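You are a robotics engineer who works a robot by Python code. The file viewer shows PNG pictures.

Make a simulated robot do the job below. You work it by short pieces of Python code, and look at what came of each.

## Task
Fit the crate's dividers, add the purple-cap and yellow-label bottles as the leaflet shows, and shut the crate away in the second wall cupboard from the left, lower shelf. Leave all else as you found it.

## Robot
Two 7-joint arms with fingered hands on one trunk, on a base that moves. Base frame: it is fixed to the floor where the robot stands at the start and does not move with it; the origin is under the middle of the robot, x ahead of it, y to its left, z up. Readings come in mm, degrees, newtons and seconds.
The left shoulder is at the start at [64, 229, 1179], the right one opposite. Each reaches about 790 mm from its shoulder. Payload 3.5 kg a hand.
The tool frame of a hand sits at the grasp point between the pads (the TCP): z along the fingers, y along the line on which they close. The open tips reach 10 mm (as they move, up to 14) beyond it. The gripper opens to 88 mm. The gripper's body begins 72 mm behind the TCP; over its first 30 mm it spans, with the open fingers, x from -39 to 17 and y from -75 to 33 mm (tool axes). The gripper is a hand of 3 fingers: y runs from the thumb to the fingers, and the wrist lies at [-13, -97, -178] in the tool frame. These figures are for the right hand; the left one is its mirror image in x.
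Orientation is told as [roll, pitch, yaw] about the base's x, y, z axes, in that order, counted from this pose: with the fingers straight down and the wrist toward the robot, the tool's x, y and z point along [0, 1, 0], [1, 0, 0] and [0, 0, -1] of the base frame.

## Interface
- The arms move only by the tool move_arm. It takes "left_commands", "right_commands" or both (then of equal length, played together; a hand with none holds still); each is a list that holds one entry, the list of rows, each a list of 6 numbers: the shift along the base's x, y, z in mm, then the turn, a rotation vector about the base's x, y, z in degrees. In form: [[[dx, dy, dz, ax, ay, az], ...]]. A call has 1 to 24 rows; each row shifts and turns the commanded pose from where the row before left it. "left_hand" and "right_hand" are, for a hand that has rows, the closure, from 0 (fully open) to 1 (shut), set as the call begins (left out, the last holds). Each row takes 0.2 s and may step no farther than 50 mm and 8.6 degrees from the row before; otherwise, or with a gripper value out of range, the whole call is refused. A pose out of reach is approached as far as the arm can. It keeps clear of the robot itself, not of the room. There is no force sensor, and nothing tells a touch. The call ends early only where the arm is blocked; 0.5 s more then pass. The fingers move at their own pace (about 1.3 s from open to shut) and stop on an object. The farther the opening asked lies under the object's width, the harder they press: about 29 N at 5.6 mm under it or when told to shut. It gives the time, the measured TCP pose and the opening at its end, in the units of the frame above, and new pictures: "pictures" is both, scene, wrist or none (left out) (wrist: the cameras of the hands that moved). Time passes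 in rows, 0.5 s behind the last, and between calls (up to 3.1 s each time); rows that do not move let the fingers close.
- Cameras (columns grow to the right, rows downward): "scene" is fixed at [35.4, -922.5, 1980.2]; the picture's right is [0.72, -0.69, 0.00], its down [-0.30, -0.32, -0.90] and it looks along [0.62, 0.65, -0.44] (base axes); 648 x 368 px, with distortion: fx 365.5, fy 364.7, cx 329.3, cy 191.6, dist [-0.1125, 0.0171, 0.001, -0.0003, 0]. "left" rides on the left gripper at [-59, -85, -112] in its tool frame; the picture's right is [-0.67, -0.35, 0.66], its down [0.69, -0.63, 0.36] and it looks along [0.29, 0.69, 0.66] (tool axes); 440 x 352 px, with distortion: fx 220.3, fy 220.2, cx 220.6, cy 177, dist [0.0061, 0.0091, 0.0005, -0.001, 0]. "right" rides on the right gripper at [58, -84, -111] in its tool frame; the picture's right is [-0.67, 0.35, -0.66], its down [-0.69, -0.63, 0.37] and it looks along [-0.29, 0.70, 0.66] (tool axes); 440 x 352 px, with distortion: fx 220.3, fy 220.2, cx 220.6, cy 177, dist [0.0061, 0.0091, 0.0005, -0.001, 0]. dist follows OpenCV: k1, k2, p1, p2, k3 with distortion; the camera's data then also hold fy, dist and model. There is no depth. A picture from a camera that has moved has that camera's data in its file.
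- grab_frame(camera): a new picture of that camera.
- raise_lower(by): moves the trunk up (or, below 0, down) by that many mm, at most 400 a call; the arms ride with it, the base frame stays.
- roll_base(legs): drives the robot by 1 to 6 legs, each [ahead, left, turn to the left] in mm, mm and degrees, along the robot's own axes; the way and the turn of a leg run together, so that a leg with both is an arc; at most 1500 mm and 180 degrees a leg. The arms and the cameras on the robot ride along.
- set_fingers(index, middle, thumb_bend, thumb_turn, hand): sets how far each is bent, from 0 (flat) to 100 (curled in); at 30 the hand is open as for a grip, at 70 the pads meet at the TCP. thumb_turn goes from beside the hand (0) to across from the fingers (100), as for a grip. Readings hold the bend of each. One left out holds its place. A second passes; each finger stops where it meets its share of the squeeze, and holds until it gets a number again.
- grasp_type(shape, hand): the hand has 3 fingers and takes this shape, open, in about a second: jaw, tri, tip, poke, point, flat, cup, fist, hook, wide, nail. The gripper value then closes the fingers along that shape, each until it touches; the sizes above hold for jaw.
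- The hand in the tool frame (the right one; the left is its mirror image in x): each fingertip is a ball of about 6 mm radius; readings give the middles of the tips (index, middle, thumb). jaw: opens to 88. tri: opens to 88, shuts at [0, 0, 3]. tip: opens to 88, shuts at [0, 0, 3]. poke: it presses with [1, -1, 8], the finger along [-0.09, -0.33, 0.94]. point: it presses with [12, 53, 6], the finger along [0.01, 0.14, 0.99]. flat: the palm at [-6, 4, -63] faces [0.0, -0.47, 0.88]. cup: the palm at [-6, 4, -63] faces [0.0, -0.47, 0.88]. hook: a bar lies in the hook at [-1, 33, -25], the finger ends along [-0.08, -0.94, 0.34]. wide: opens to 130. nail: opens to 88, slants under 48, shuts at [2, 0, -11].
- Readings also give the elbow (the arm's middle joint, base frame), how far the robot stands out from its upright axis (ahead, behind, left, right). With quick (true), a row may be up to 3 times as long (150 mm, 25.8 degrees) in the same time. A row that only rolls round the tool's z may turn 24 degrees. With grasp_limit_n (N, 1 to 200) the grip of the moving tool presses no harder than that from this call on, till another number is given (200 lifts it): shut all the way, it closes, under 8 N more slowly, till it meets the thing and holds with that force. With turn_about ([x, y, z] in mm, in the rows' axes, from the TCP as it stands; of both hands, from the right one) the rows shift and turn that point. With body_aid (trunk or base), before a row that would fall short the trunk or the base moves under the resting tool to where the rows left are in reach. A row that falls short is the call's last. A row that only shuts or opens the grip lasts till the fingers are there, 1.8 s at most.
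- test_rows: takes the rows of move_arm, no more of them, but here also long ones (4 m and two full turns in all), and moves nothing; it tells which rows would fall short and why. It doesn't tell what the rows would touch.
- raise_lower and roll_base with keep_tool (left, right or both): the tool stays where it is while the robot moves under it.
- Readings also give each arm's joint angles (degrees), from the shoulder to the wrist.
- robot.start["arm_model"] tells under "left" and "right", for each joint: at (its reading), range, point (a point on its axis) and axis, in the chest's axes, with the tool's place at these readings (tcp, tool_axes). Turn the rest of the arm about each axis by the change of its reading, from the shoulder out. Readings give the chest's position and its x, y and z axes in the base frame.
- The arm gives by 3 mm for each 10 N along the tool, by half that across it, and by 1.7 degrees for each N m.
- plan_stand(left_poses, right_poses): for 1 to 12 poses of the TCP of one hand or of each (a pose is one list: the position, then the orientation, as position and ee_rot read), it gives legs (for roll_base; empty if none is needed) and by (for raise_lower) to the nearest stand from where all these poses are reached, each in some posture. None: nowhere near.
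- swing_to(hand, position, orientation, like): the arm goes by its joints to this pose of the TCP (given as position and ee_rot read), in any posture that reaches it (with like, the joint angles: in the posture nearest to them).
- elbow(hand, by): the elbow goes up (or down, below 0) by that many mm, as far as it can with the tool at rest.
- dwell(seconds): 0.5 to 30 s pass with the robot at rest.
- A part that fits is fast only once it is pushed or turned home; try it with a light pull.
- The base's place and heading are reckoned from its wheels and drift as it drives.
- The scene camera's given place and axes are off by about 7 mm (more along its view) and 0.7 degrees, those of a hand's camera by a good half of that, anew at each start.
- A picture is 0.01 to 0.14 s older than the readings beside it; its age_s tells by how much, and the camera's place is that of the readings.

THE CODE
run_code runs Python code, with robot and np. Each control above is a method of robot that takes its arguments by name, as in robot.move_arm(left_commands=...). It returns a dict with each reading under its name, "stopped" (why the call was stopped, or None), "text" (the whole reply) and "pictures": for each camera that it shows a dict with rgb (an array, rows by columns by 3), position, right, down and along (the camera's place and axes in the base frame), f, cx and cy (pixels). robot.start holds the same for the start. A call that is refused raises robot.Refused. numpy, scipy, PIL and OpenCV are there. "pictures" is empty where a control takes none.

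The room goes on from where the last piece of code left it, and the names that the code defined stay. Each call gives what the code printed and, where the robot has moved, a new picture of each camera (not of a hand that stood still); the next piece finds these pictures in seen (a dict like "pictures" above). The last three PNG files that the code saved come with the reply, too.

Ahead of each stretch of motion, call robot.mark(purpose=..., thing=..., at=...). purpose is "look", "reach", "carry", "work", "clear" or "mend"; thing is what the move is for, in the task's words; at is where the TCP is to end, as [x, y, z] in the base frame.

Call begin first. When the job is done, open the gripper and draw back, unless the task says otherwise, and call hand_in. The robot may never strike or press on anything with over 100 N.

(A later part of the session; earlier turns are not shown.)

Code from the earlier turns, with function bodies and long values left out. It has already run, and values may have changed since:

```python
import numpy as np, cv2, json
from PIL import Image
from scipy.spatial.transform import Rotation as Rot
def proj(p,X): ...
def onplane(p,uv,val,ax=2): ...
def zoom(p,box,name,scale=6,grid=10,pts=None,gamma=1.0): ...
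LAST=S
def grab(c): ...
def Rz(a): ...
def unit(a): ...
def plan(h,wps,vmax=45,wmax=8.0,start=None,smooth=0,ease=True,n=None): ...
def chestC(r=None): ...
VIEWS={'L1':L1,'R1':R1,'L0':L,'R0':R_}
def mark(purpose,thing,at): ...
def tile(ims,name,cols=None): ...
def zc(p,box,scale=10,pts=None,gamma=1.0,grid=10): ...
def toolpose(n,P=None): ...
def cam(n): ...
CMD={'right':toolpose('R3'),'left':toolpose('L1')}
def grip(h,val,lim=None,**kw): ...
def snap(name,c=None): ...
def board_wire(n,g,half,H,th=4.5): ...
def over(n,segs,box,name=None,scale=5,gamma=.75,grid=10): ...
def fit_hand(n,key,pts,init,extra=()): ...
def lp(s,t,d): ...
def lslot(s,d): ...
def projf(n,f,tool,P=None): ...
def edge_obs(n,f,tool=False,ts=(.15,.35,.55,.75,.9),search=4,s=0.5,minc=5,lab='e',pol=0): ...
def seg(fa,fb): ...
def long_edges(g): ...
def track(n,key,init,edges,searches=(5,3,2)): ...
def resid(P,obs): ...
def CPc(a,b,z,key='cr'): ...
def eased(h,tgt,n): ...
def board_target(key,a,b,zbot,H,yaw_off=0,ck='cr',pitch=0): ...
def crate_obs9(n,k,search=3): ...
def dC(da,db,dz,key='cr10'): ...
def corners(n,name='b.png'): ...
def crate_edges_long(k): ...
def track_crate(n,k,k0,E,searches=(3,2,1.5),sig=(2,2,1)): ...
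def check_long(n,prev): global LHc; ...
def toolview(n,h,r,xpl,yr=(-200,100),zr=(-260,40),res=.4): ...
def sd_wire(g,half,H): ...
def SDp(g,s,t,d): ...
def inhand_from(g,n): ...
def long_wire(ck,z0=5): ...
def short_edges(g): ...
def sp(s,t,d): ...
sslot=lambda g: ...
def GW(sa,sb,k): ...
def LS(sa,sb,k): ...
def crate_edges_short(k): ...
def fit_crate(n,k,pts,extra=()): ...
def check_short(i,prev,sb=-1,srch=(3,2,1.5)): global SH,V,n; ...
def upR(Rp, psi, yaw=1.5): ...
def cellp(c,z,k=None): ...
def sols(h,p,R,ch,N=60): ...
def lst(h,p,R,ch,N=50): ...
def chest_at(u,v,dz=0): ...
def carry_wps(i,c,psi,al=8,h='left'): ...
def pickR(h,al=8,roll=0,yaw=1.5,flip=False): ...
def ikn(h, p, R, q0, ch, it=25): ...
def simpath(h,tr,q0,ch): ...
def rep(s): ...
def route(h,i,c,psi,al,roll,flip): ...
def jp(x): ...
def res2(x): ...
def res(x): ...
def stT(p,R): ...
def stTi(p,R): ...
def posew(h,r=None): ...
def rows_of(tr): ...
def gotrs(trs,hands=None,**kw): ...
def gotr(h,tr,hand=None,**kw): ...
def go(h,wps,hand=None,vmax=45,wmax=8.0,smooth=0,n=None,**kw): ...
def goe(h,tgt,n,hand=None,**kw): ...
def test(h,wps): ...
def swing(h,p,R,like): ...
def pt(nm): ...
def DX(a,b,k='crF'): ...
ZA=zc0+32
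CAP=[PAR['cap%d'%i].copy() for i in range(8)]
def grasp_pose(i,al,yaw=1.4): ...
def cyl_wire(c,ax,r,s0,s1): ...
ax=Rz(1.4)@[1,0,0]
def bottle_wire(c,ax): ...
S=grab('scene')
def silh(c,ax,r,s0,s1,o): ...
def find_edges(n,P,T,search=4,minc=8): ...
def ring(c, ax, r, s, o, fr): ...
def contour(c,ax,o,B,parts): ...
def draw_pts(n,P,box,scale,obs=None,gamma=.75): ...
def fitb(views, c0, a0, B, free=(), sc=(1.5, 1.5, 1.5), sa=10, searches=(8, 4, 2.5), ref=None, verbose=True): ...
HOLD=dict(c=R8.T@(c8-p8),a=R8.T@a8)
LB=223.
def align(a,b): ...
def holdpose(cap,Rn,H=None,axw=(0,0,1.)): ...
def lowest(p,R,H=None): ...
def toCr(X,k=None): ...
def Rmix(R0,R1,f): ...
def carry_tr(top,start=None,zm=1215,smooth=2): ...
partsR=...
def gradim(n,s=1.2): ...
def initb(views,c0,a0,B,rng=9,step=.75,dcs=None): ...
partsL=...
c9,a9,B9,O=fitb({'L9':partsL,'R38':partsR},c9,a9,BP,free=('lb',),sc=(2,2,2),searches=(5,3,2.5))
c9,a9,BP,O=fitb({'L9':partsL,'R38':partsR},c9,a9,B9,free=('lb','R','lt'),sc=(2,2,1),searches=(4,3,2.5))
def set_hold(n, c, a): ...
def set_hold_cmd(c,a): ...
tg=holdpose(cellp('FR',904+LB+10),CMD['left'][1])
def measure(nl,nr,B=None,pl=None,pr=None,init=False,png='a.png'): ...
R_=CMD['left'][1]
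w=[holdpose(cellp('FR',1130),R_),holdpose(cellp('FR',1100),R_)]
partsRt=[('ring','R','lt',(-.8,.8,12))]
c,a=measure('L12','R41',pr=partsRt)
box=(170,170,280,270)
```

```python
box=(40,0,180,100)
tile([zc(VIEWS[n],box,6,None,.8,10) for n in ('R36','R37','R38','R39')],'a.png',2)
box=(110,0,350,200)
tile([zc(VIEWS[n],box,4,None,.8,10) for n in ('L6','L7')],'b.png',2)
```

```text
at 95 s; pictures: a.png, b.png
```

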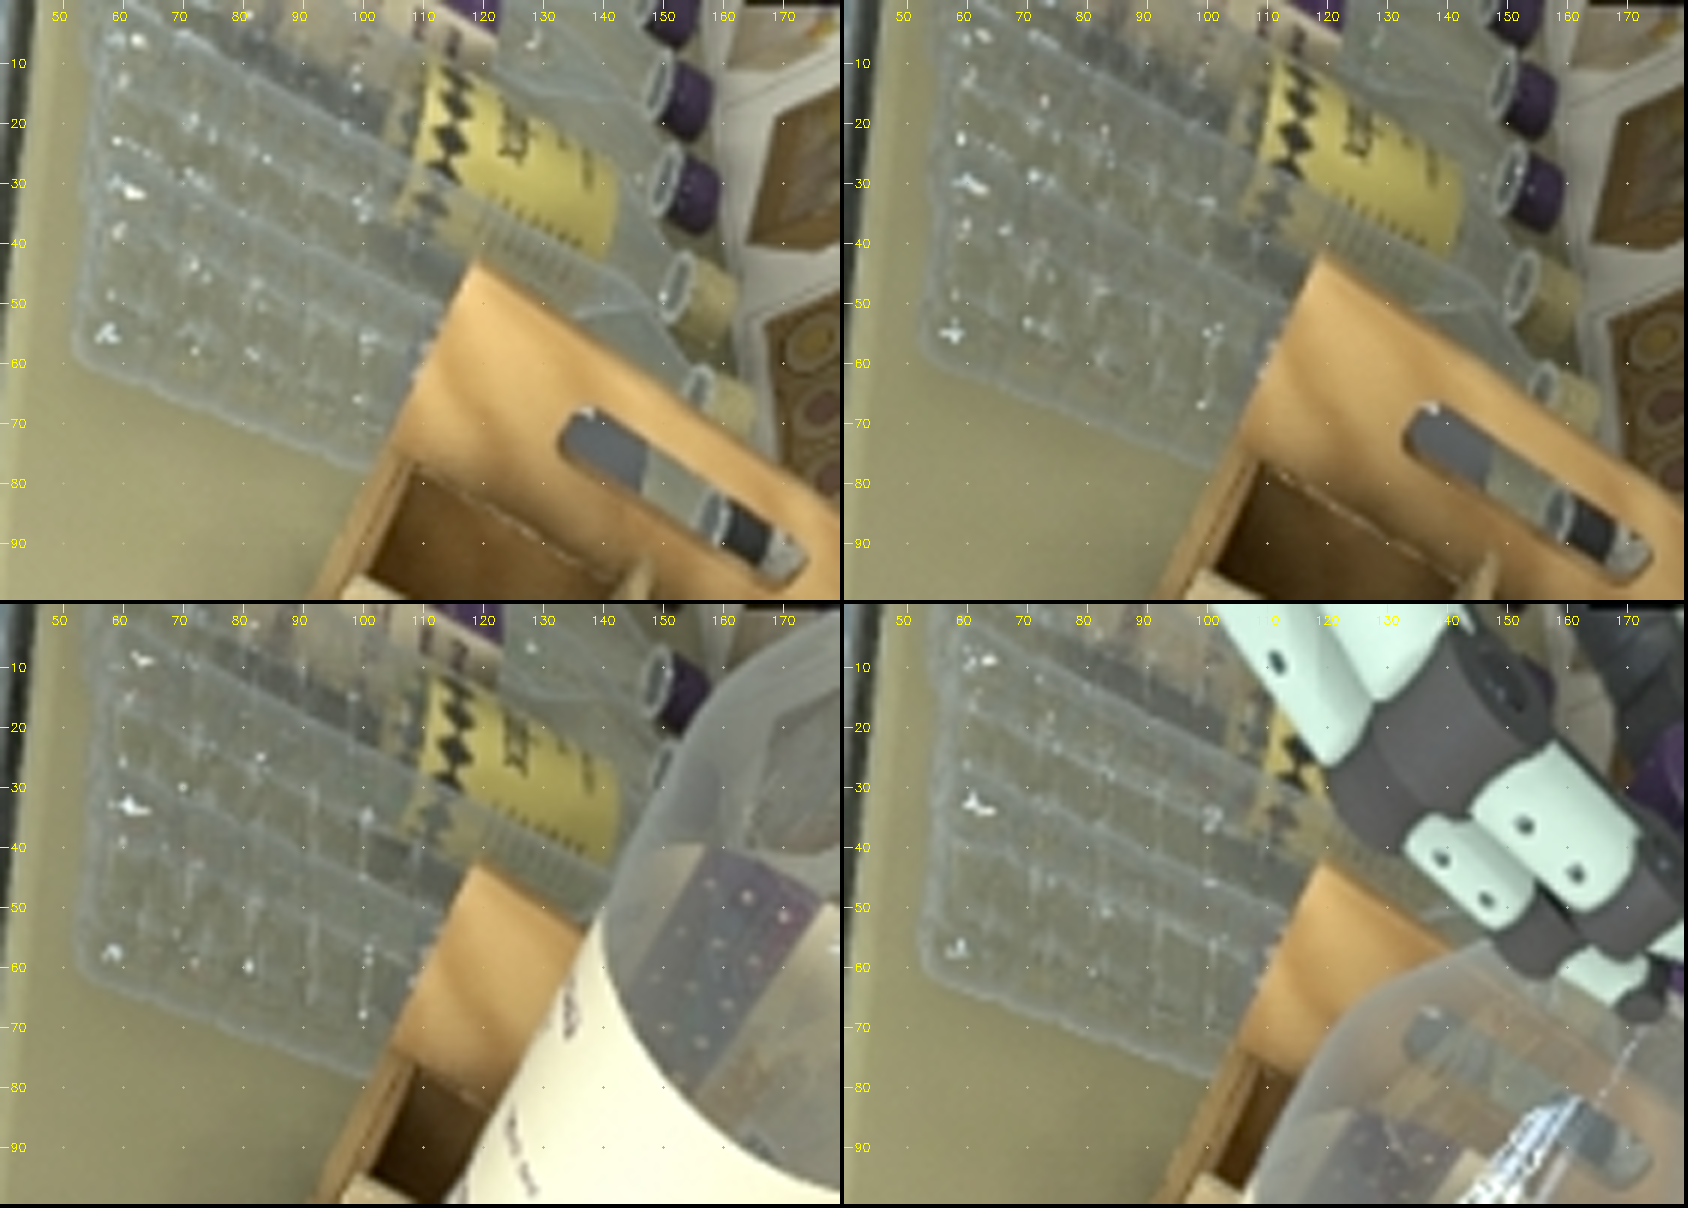

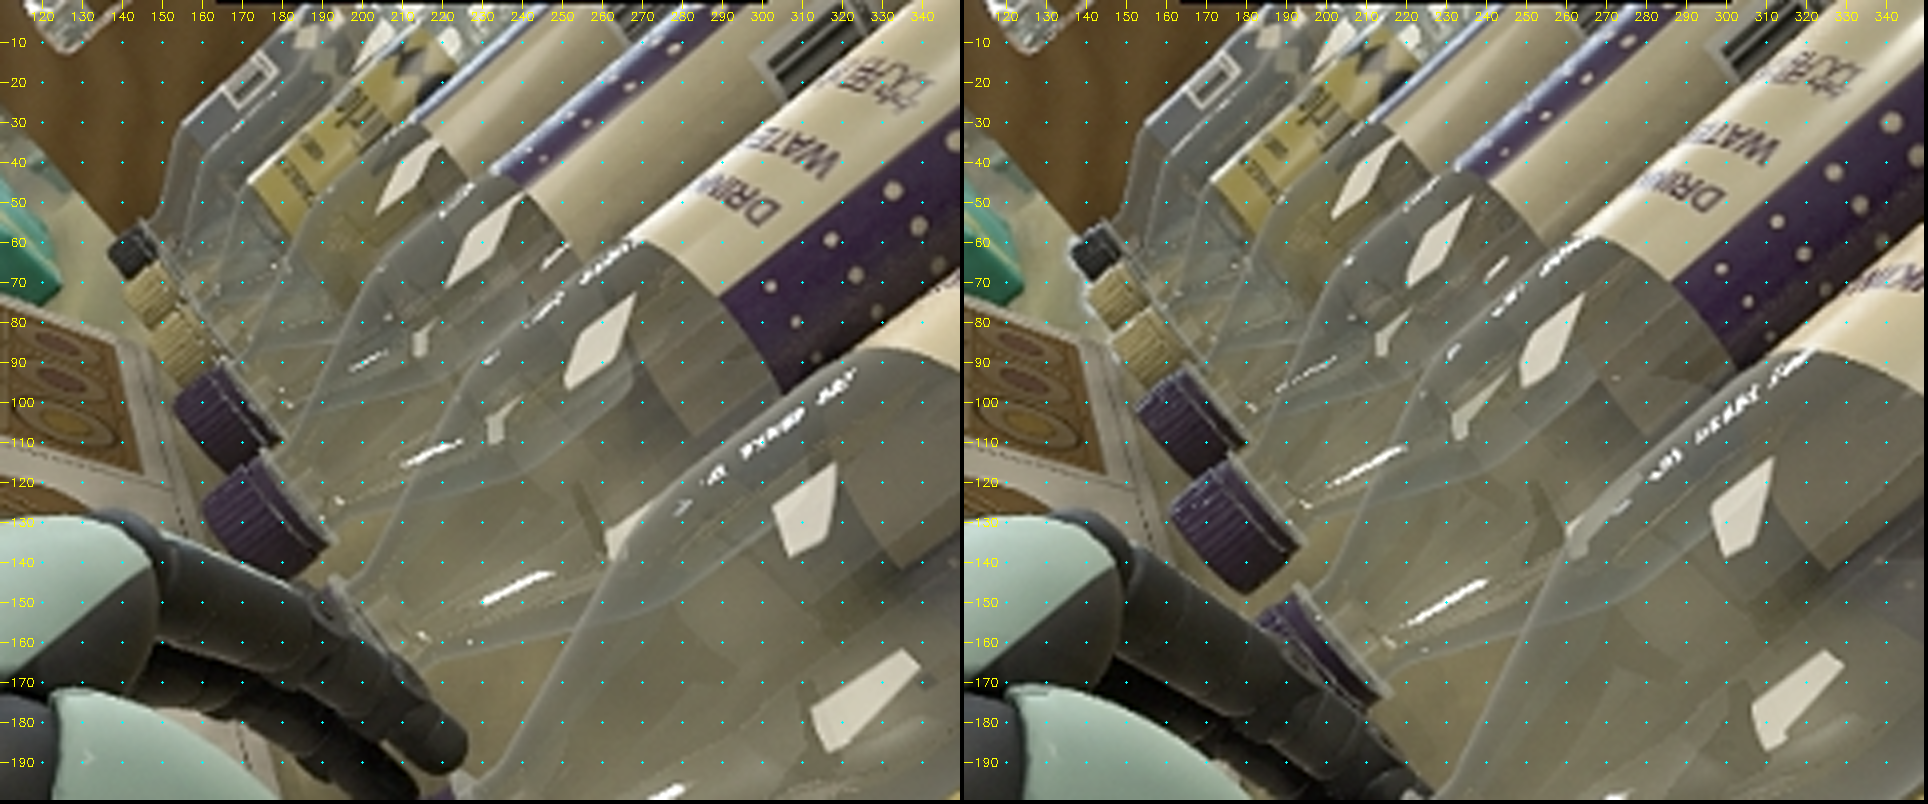

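```python
GY=-4.0
def grasp_pose2(c,al,yaw=GY,off=3.5):
    Rp=pickR('left',al,0,yaw,flip=True); ax=Rz(yaw)@[1,0,0]
    c=np.array([c[0],c[1],ZA]); return c-off*ax-2*Rp[:,2],Rp
def return_tr(hov,back=45,up=35,zm=1130,start=None):
    p,R=start or CMD['left']; zt=R[:,2].copy(); zt[2]=0; zt=unit(zt); ph,Rh=hov
    w1=(p-back*zt+[0,0,up],R); 
    w2=(np.r_[(w1[0]+(ph-w1[0])*.45)[:2],zm],Rmix(R,Rh,.45))
    w3=(ph+[-15,-15,70],Rmix(R,Rh,.92))
    return plan('left',[w1,w2,w3,hov],start=(p,R),smooth=1.5)
g=grasp_pose2(CAP[2],12); hov=(g[0]+[-3,0,50],g[1])
tr=return_tr(hov); s=simpath('left',tr,LAST['left_joint angles'],chestC()); print(len(tr),rep(s))
print(np.array([p for p,R in tr]).round(0))
r=robot.test_rows(left_commands=[rows_of(tr)]); print(r['text'][:100])
mark('clear','purple-cap bottle',CMD['left'][0])
r=grip('left',0.46)
snap('L13');snap('R42')
box=(170,170,280,270)
tile([zc(VIEWS[n],box,6,None,.7,10) for n in ('L12','L13')]+[zc(VIEWS[n],(80,70,190,170),6,None,.8,10) for n in ('R41','R42')],'a.png',2)
```

```text
20 err 0 marg 11(j5) q6min 47 step 14 trav 472 q0 [88, -1, -73, 91, 19, -47, 1] qe [70, 55, -57, 63, 152, -105, -39] elb [772, 452, 1099]
[[ 859. -295. 1044.]
 [ 850. -289. 1053.]
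 [ 830. -272. 1073.]
 [ 831. -238. 1086.]
 [ 843. -198. 1094.]
 [ 855. -158. 1102.]
 [ 868. -118. 1110.]
 [ 880.  -78. 1118.]
 [ 893.  -39. 1125.]
 [ 904.   -0. 1119.]
 [ 914.   37. 1100.]
 [ 924.   73. 1081.]
 [ 934.  110. 1061.]
 [ 944.  147. 1042.]
 [ 954.  183. 1023.]
 [ 964.  220. 1003.]
 [ 974.  255.  983.]
 [ 983.  277.  953.]
 [ 991.  285.  919.]
 [ 994.  288.  906.]]
every row is in reach
left fingertips at the last pose, as now bent (base frame): [[1013.0, -144.0, 
t 96.1 stopped None
left C [ 859.6 -295.3 1044.8] gap 46.3 z [ 0.845 -0.483 -0.23 ] y [-0.497 -0.868 -0.003] q [88.2, -1.3, -72.0, 90.9, 19.6, -48.2, 0.9] elbow [ 811.1  158.  1085.7]
[[-4.7, 29.3, 3.1], [10.3, 30.6, 3.3], [0.2, -30.8, 2.5]] [49.0, 48.0, 49.0, 100.0]
at 96 s; pictures: scene, left, a.png
```

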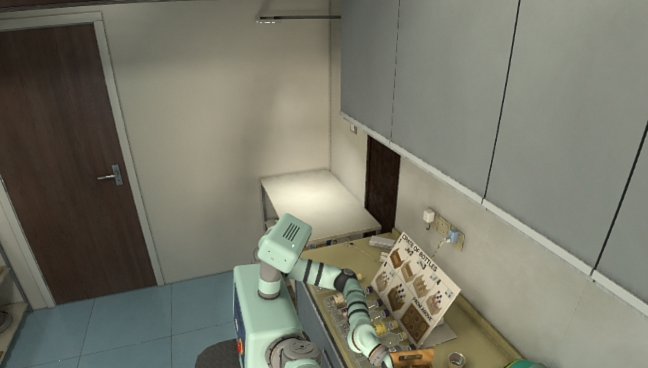

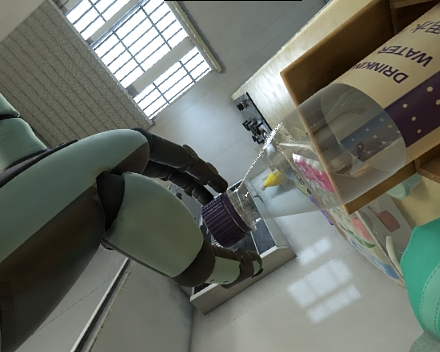

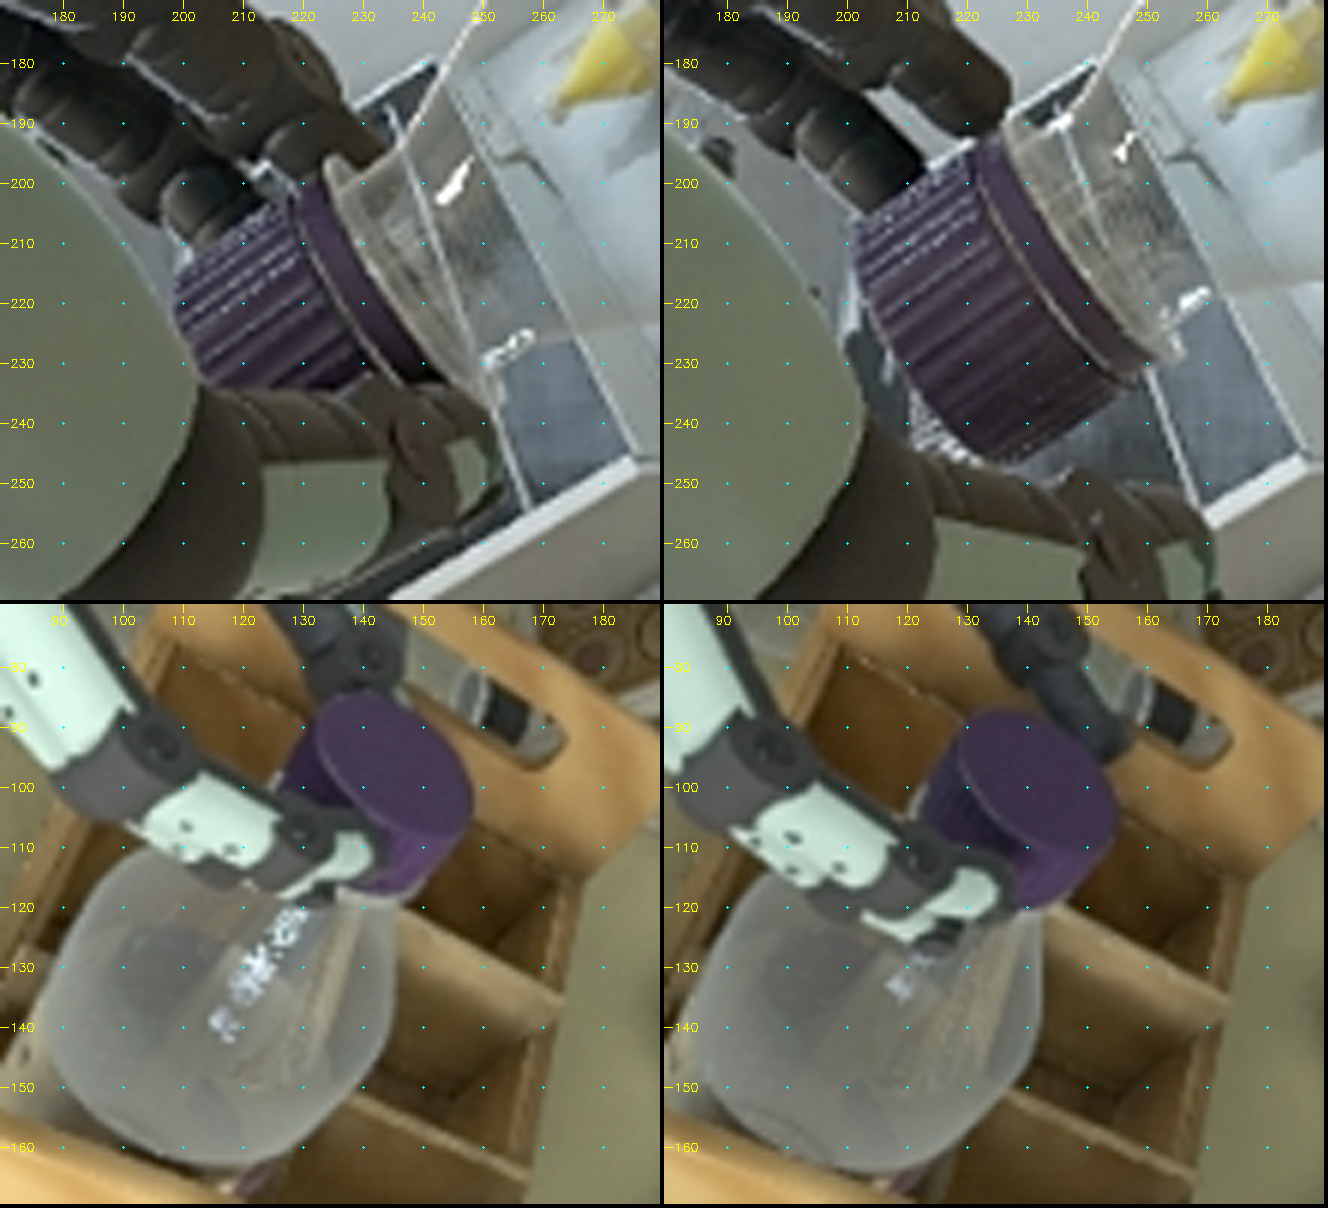

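```python
partsS=[('ring','R','lt',(-.8,.8,16)),('sil','R',0,(-100,-150,8)),('sil','rc',0,(-6,6,4)),('sil','rc',1,(-6,6,4)),('ring','rc','cb',(-.7,.7,7))]
BP['ct']=9.
partsRc=[('ring','R','lt',(-.8,.8,12)),('ring','rc','ct',(-.9,.9,8))]
c_,a_,Bq,O=fitb({'L13':partsS,'R42':partsRc},cellp('FR',1048)+[-2,-2,0],np.array([0,0,1.]),BP,free=('ct',),sc=(3,3,3),searches=(5,3,2.5)); print(toCr(c_),toCr(c_-LB*a_))
mark('reach','purple-cap bottle',g[0])
r=gotr('left',tr)
snap('L14')
c2=np.r_[CAP[2][:2],ZA]
over('L14',sum([cyl_wire(np.r_[CAP[i][:2],ZA],ax,15,-11,9) for i in (0,2,3,4,5)],[]),(140,80,380,330),'a.png',4)
zoom(VIEWS['L14'],(0,0,440,352),'b.png',2,0,gamma=.8)
```

```text
dc [-0.6  0.  -2.5] ax [ 0.0026 -0.0161  0.9999] n 59 med 0.29 sd [0.2  0.41 0.1  0.14 0.38 0.69] {'ct': np.float64(11.1)}
[ -38.9657019   -75.55998153 1045.4897965 ] [-40.44508934 -72.24231633 822.51938476]
t 100.4 stopped None
left C [992.2 287.5 907.5] gap 47.0 z [-0.208  0.013 -0.978] y [-0.071 -0.997  0.002] q [72.1, 57.0, -62.1, 65.5, 154.1, -101.9, -40.8] elbow [ 769.1  459.7 1111.3]
  read-cmd [-1.5 -1.3  1.9] [-0.1   0.01 -0.18]
at 100 s; pictures: scene, left, a.png, b.png
```

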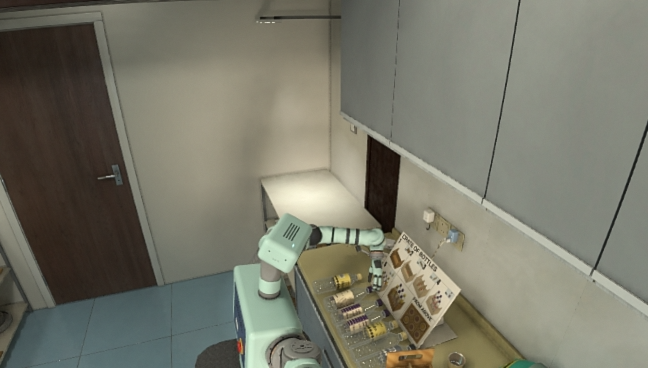

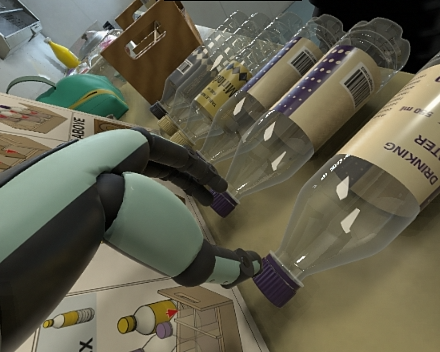

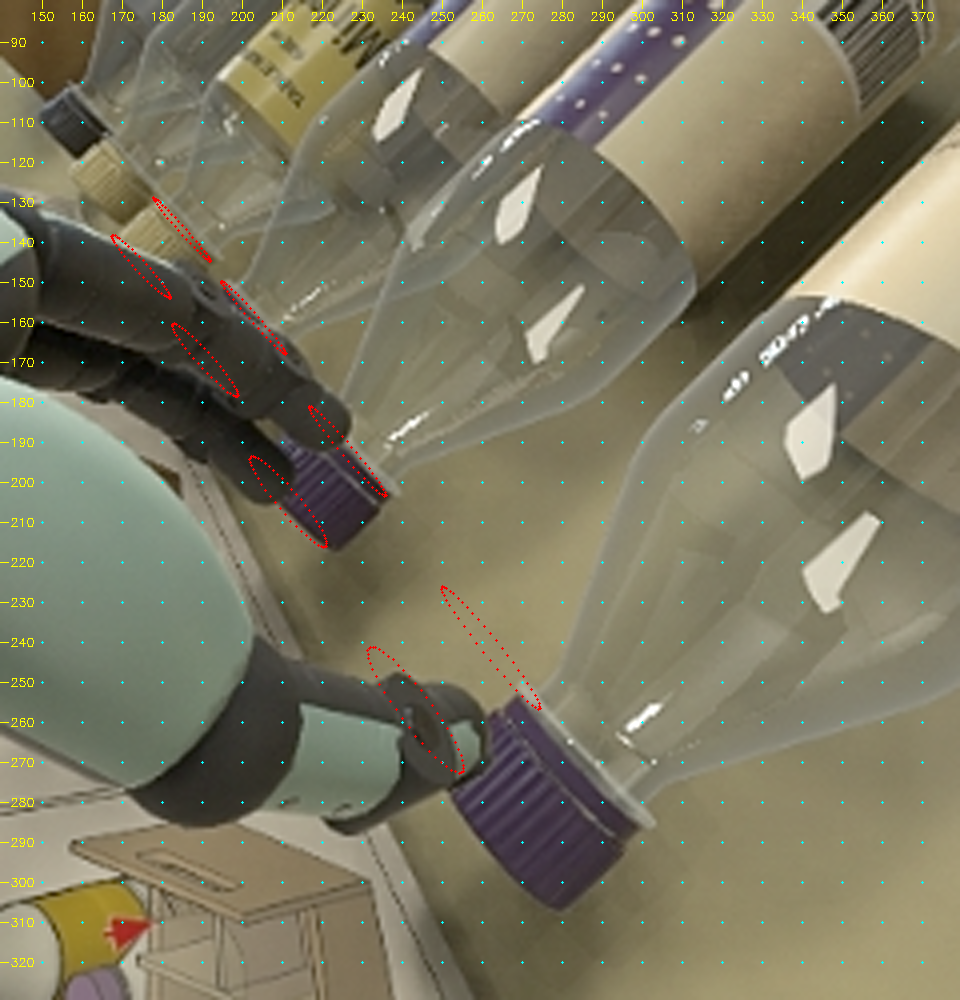

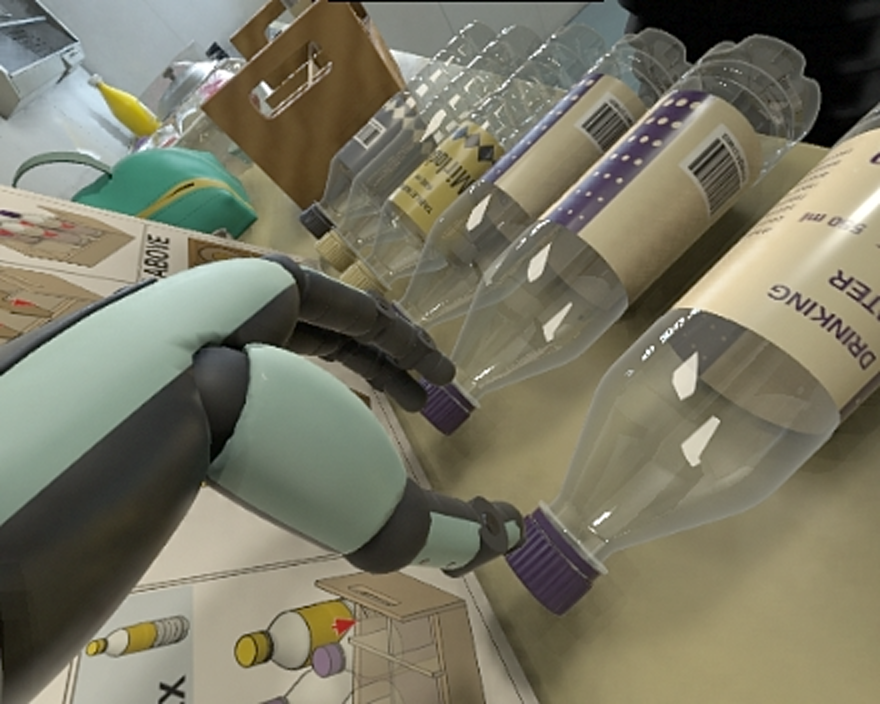

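```python
def fit_lying(n,c0,yaw0,parts,B=None,search=(5,3,2.5),grid=None):
    B=B or BP; a0=Rz(yaw0)@[1,0,0]
    if grid:
        G=gradim(n); C=cam(n); best=[]
        for du in np.arange(-grid[0],grid[0]+.1,1.5):
            for dv in np.arange(-grid[1],grid[1]+.1,1.5):
                for y in np.arange(-grid[2],grid[2]+.1,1):
                    c=c0+[du,dv,0]; a=Rz(yaw0+y)@[1,0,0]
                    P,T=contour(c,a,C['position'],B,parts); uv=proj(C,P); t=proj(C,P+T*.5)-uv; t/=np.linalg.norm(t,axis=1)[:,None]
                    ok=(uv[:,0]>1)&(uv[:,0]<438)&(uv[:,1]>1)&(uv[:,1]<350); x=np.round(uv[ok]).astype(int); t=t[ok]
                    gg=np.linalg.norm(-G[0][x[:,1],x[:,0]]*t[:,1:2]+G[1][x[:,1],x[:,0]]*t[:,:1],axis=1); best.append((np.minimum(gg,25).sum(),c,a))
        _,c0,a0=max(best,key=lambda b:b[0])
    c,a,_,O=fitb({n:parts},c0,a0,B,sc=(4,4,.4),sa=2,searches=search)
    print('cap',c.round(1),'yaw %.1f pitch %.1f'%(np.degrees(np.arctan2(a[1],a[0])),np.degrees(a[2])))
    return c,a,O
X=onplane(cam('L14'),[275,279],ZA); print(X)
partsG=[('ring','R','lt',(-.8,.8,16)),('sil','R',0,(-100,-150,8)),('sil','R',1,(-85,-110,4)),('sil','rc',0,(-6,6,4)),('sil','rc',1,(-6,6,4)),('ring','rc','cb',(-.7,.7,7)),('ring','rc','ct',(-.7,.7,6))]
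c2,a2,O=fit_lying('L14',np.array(X).reshape(3),1.4,partsG,grid=(6,6,6))
P,T=contour(c2,a2,cam('L14')['position'],BP,partsG); i1=draw_pts('L14',P,(200,40,440,320),3,O['L14'])
c3,a3,O=fit_lying('L14',np.r_[CAP[3][:2],ZA],2.5,partsG,grid=(4,6,3))
P,T=contour(c3,a3,cam('L14')['position'],BP,partsG); i2=draw_pts('L14',P,(190,10,430,290),3,O['L14'])
tile([i1,i2],'a.png')
S2=grab('scene'); tile([zc(S,(300,250,420,368),6,None,.8,10),zc(S2,(300,250,420,368),6,None,.8,10)],'b.png')
snap('L15'); print(np.abs(VIEWS['L15']['rgb'].astype(float)-VIEWS['L14']['rgb']).mean())
over('L8',sum([cyl_wire(np.r_[CAP[i][:2],ZA],ax,15,-11,9) for i in (0,2,3,4,5)],[]),(140,60,380,352),'c.png',3)
```

```text
[996.53844561 315.83260765 853.61805792]
dc [0.8 0.1 0.7] ax [ 0.9921  0.1253 -0.008 ] n 48 med 0.21 sd [0.11 0.21 0.47 0.38 0.21] {}
cap [997.4 316.  854.3] yaw 7.2 pitch -0.5
dc [0.1 2.  0.1] ax [9.931e-01 1.176e-01 7.000e-04] n 41 med 0.18 sd [0.13 0.43 0.37 0.34 0.46] {}
cap [1001.   226.   853.7] yaw 6.8 pitch 0.0
7.268876980027549
at 100 s; pictures: a.png, b.png, c.png
```

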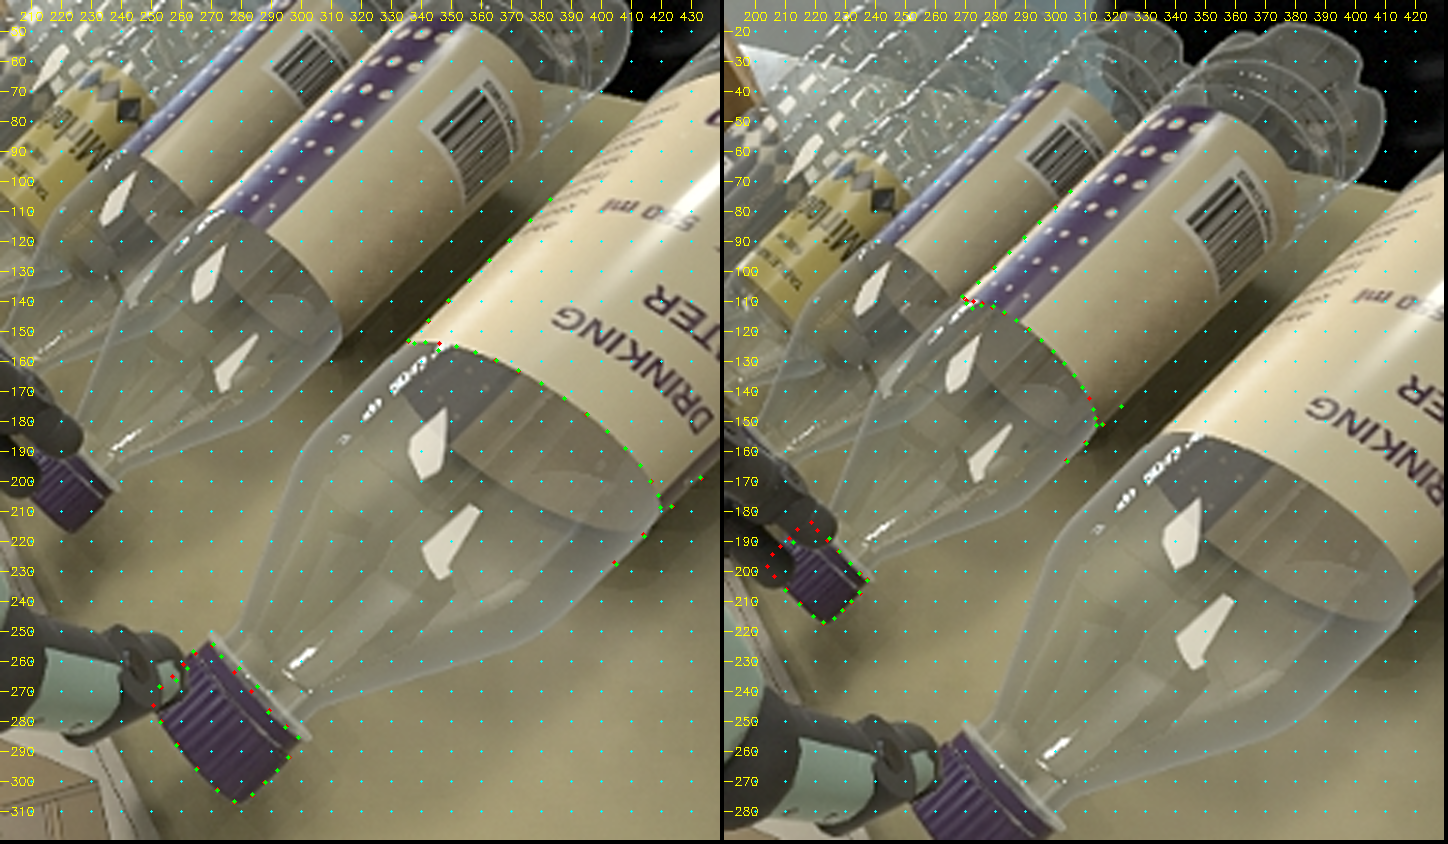

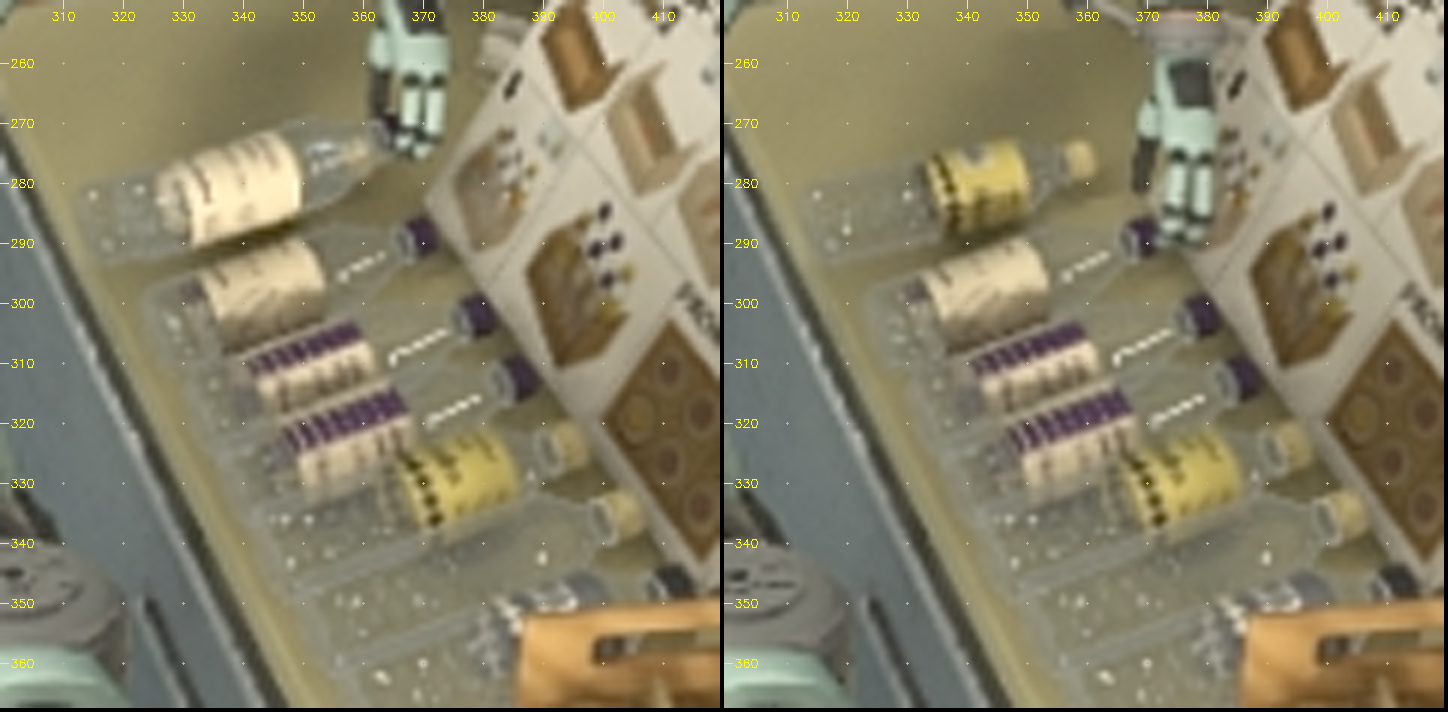

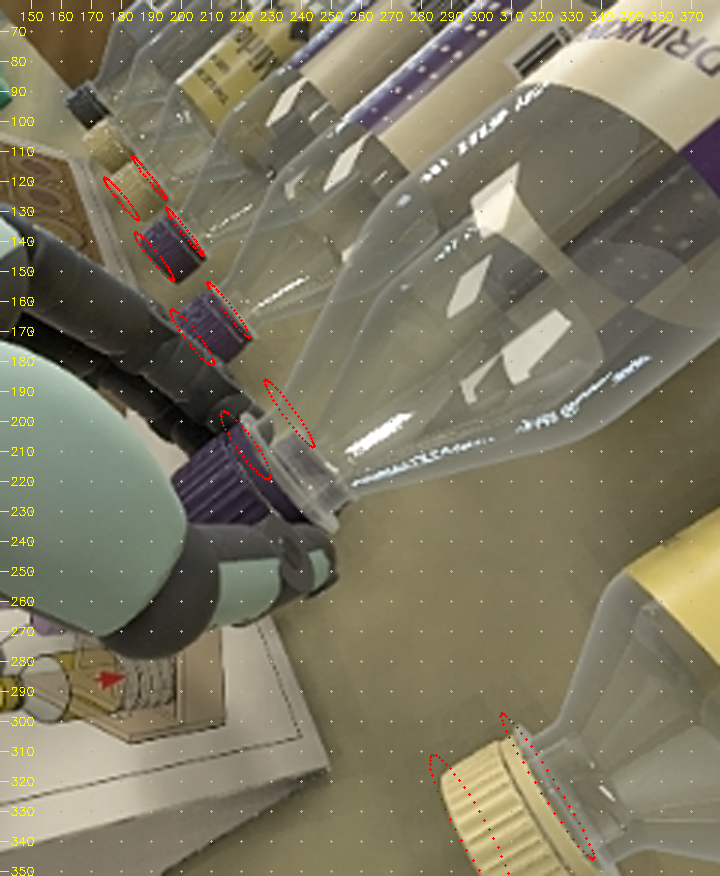

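```python
def grasp_pose3(c,a,al,tw=5.3,off=3.5):
    yb=np.degrees(np.arctan2(a[1],a[0])); Rp=pickR('left',al,0,yb-tw,flip=True); ax=Rz(yb)@[1,0,0]
    return np.array([c[0],c[1],ZA])-off*ax-2*Rp[:,2]+1.5*Rp[:,1],Rp
g=grasp_pose3(c2,a2,12); print(g[0], toolpose('L14')[0]-CMD['left'][0])
g=(g[0]-.5*(toolpose('L14')[0]-CMD['left'][0]),g[1])
mark('reach','purple-cap bottle',g[0])
r=go('left',[(g[0]+[0,0,32],g[1]),g],vmax=16,smooth=.8)
snap('L16')
def check_cap(n,c,a):
    c_,a_,_,O=fitb({n:partsG},c,a,BP,sc=(3,3,1),sa=2,searches=(4,3,2.5)); p,R=toolpose(n); print('cap',c_.round(1),'in tool',(R.T@(c_-p)).round(1),(R.T@a_).round(3))
    P,T=contour(c_,a_,cam(n)['position'],BP,partsG); Image.fromarray(draw_pts(n,P,(160,0,440,300),3,O[n])).save('a.png'); return c_,a_
c2,a2=check_cap('L16',c2,a2)
```

```text
[994.37466366 314.03685352 855.57435312] [-1.55413044 -0.245021    2.19834024]
t 101.7 stopped None
left C [994.6 314.3 853.2] gap 47.0 z [-0.204 -0.01  -0.979] y [ 0.033 -0.999  0.003] q [66.6, 56.2, -62.6, 60.7, 150.7, -95.1, -47.5] elbow [ 759.9  464.7 1083.8]
  read-cmd [-0.6 -1.1 -1.3] [-0.19 -0.21 -0.08]
dc [ 0.8  0.2 -0.6] ax [0.9917 0.128  0.0098] n 46 med 0.13 sd [0.08 0.28 0.33 0.23 0.25] {}
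cap [998.1 316.1 853.8] in tool [ 3.2 -1.9 -0.8] [ 0.972 -0.098 -0.214]
at 102 s; pictures: scene, left, a.png
```

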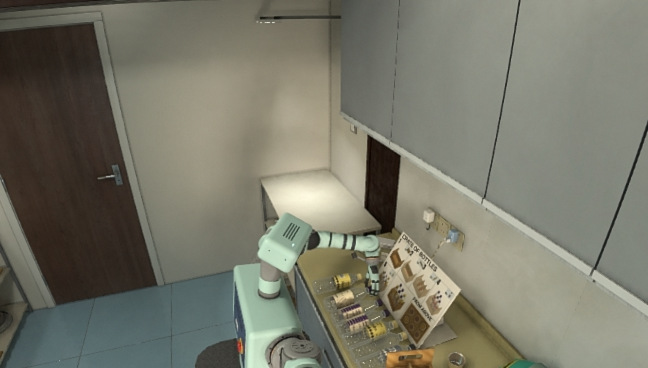

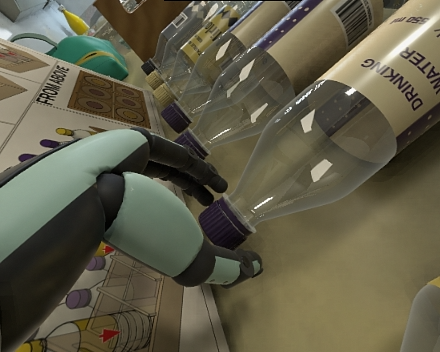

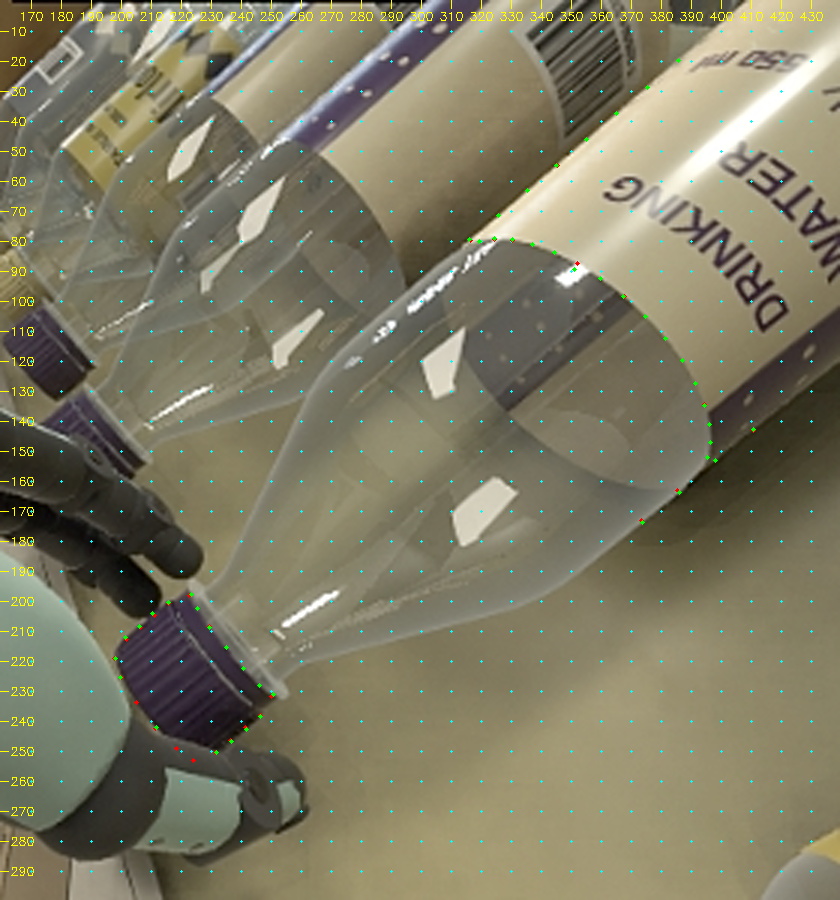

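```python
r=grip('left',1.0)
snap('L17')
c,a,_,O=fitb({'L17':partsL},c2,a2,BP,sc=(3,3,2),searches=(6,4,2.5)); p,R=toolpose('L17'); print(c.round(1),a.round(3),'in tool',(R.T@(c-p)).round(1),(R.T@a).round(3))
P,T=contour(c,a,cam('L17')['position'],BP,partsL); Image.fromarray(draw_pts('L17',P,(160,0,440,300),3,O['L17'])).save('a.png')
```

```text
t 103.4 stopped None
left C [994.5 314.1 853.5] gap 21.3 z [-0.203 -0.007 -0.979] y [ 0.035 -0.999  0.   ] q [66.6, 56.3, -62.6, 60.8, 150.6, -95.1, -47.5] elbow [ 759.9  464.7 1083.8]
[[-1.9, 16.2, 2.6], [10.6, 16.4, 2.7], [-0.1, -16.9, 2.3]] [62.0, 61.0, 58.0, 100.0]
dc [ -0.3 -10.9  -7. ] ax [ 0.9935 -0.0317 -0.1097] n 30 med 0.65 sd [0.22 0.5  0.48 0.47 0.55] {}
[997.8 305.2 846.8] [ 0.993 -0.032 -0.11 ] in tool [4.1 9.  6.4] [ 0.994  0.062 -0.095]
at 103 s; pictures: scene, left, a.png
```

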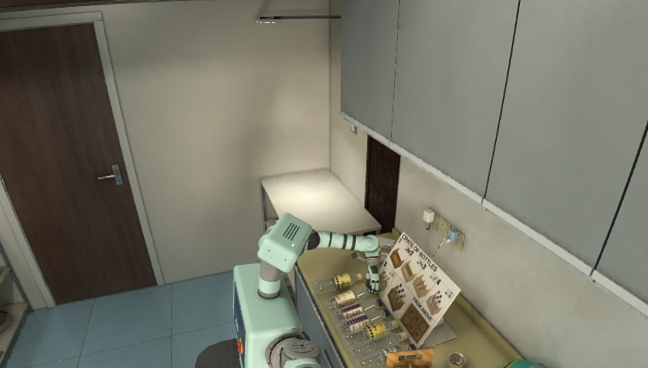

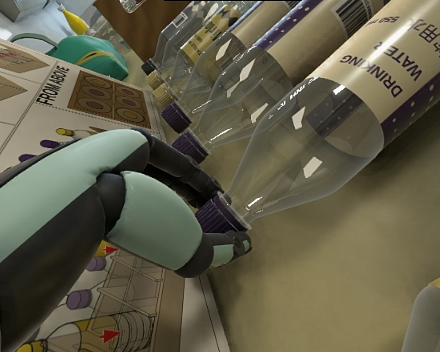

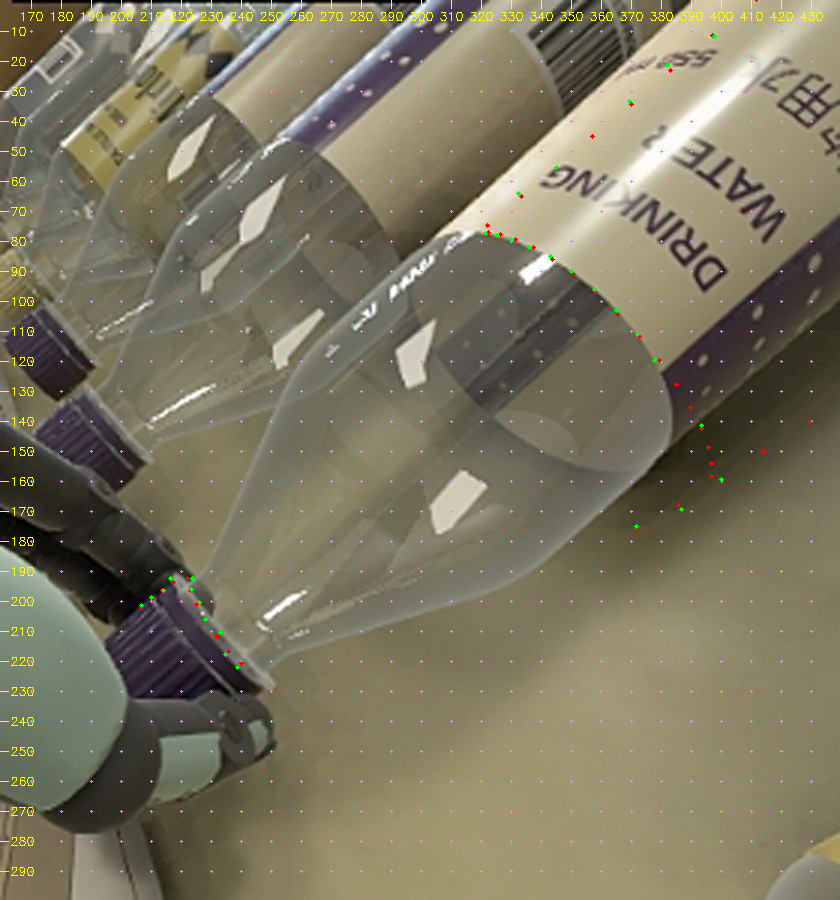

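```python
c,a=initb({'L17':partsL},c2,Rz(3)@a2,BP,rng=6,dcs=[np.array([du,dv,0]) for du in (-1,1) for dv in (-3,0,3)])
c,a,_,O=fitb({'L17':partsL},c,a,BP,sc=(3,3,2),searches=(4,3,2.5)); p,R=toolpose('L17'); print(c.round(1),a.round(3),'in tool',(R.T@(c-p)).round(1),(R.T@a).round(3))
P,T=contour(c,a,cam('L17')['position'],BP,partsL); Image.fromarray(draw_pts('L17',P,(160,0,440,300),3,O['L17'])).save('a.png')
set_hold_cmd(c,a)
```

```text
[(819, np.float64(0.0), np.float64(0.75)), (768, np.float64(-0.75), np.float64(0.75)), (745, np.float64(0.0), np.float64(-1.5)), (740, np.float64(0.0), np.float64(-3.0))]
dc [0.6 0.6 1.7] ax [0.9854 0.1698 0.014 ] n 39 med 0.15 sd [0.13 0.57 0.54 0.33 0.43] {}
[999.7 313.7 855.4] [0.985 0.17  0.014] in tool [ 4.4  0.5 -2.5] [ 0.967 -0.139 -0.216]
HOLD [ 4.2  0.6 -1.9] [ 0.966 -0.137 -0.22 ]
at 103 s; pictures: a.png
```

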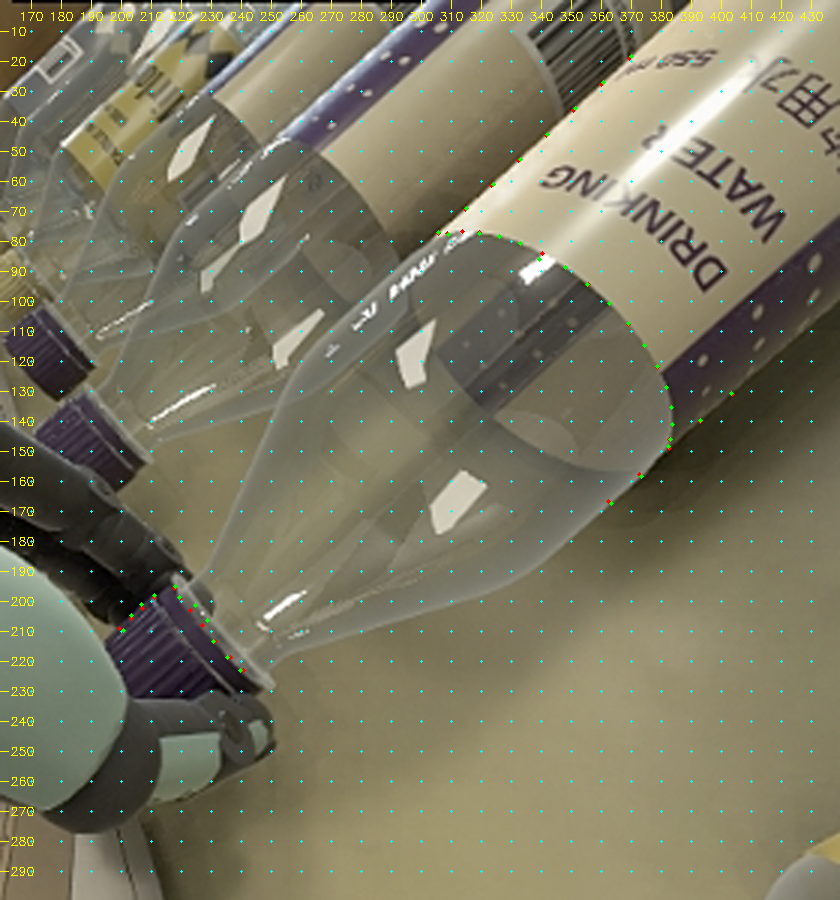

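```python
def carry_tr(top,start=None,zm=1215,smooth=2,end=None,first=(-10,5,90)):
    pc,R0=start or CMD['left']; pt,R1=top
    w=[(pc+[0,4,45],R0),(pc+[-12,-5,150],Rmix(R0,R1,.14)),(np.r_[(pc+(pt-pc)*.42)[:2],zm-35],Rmix(R0,R1,.55)),(np.r_[(pc+(pt-pc)*.75)[:2],zm],Rmix(R0,R1,.87)),top]
    if end is not None: w.append(end)
    return plan('left',w,start=(pc,R0),smooth=smooth)
def upR2(Rp,psi,a):
    yb=np.degrees(np.arctan2(a[1],a[0])); return upR(Rp,psi,yb)
Hh=dict(c=np.array([5,-1,0.]),a=unit(np.array([.969,-.06,-.24])))
Ru=upR(CMD['left'][1],-30,2)
top=holdpose(cellp('BM',1200),Ru,Hh); end=holdpose(cellp('BM',1165),Ru,Hh)
tr=carry_tr(top,end=end)
print(len(tr),[lowest(p,R)[0].round(0).astype(int).tolist() for p,R in tr])
print([toCr(lowest(p,R)[1]).round(0).astype(int).tolist() for p,R in tr[-10:]])
s=simpath('left',tr,LAST['left_joint angles'],chestC()); print(rep(s))
r=robot.test_rows(left_commands=[rows_of(tr)]); print(r['text'][:100])
```

```text
22 [[780, 276, 820], [780, 277, 830], [780, 279, 855], [778, 282, 885], [778, 283, 909], [780, 272, 927], [787, 247, 937], [795, 217, 946], [806, 187, 955], [818, 156, 966], [831, 124, 978], [846, 91, 989], [862, 54, 993], [881, 12, 991], [900, -31, 990], [921, -74, 992], [937, -117, 992], [948, -158, 987], [957, -197, 981], [960, -225, 968], [959, -235, 950], [959, -235, 940]]
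[[-150, 259, 1013], [-124, 223, 1008], [-96, 186, 1004], [-66, 148, 1003], [-39, 110, 1000], [-17, 70, 993], [3, 29, 985], [19, -3, 971], [26, -16, 953], [26, -17, 942]]
err 0 marg 14(j5) q6min 49 step 9 trav 393 q0 [66, 55, -61, 59, 149, -97, -46] qe [91, 5, -51, 85, 54, -49, -38] elb [827, 188, 1118]
every row is in reach
left fingertips at the last pose, as now bent (base frame): [[762.0, -617.0, 1
at 103 s; pictures: scene
```

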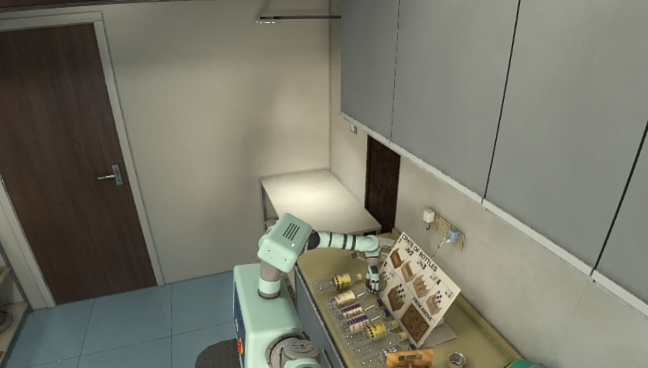

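```python
mark('carry','purple-cap bottle',cellp('BM',1046))
r=gotr('left',tr)
HOLD.update(Hh)
c,a=measure('L18','R43',init=True)
print('in tool',(CMD['left'][1].T@(c-CMD['left'][0])).round(1),(CMD['left'][1].T@a).round(3))
zoom(VIEWS['R43'],(0,0,440,352),'b.png',2,0,gamma=.8)
```

```text
t 108.0 stopped None
left C [ 951.5 -245.8 1160.1] gap 18.7 z [ 0.847 -0.476 -0.235] y [-0.501 -0.864 -0.056] q [96.4, 10.1, -57.9, 86.6, 52.7, -43.8, -29.9] elbow [ 832.3  199.3 1147.5]
  read-cmd [ 0.  -1.9 -0. ] [-0.36 -0.15 -0.13]
[(1262, np.float64(-4.5), np.float64(2.25)), (1254, np.float64(-4.5), np.float64(1.5)), (1240, np.float64(-4.5), np.float64(3.0)), (1225, np.float64(-5.25), np.float64(1.5))]
dc [-3.7 -1.3  1.5] ax [ 0.0469 -0.0464  0.9978] n 78 med 0.26 sd [0.24 0.33 0.1  0.13 0.24] {}
cap [  33.8   -2.2 1166.5] bottom [ 21.    5.2 943.9]
in tool [ 6.   1.8 -2.9] [ 0.983 -0.043 -0.178]
at 108 s; pictures: scene, left, a.png, b.png
```

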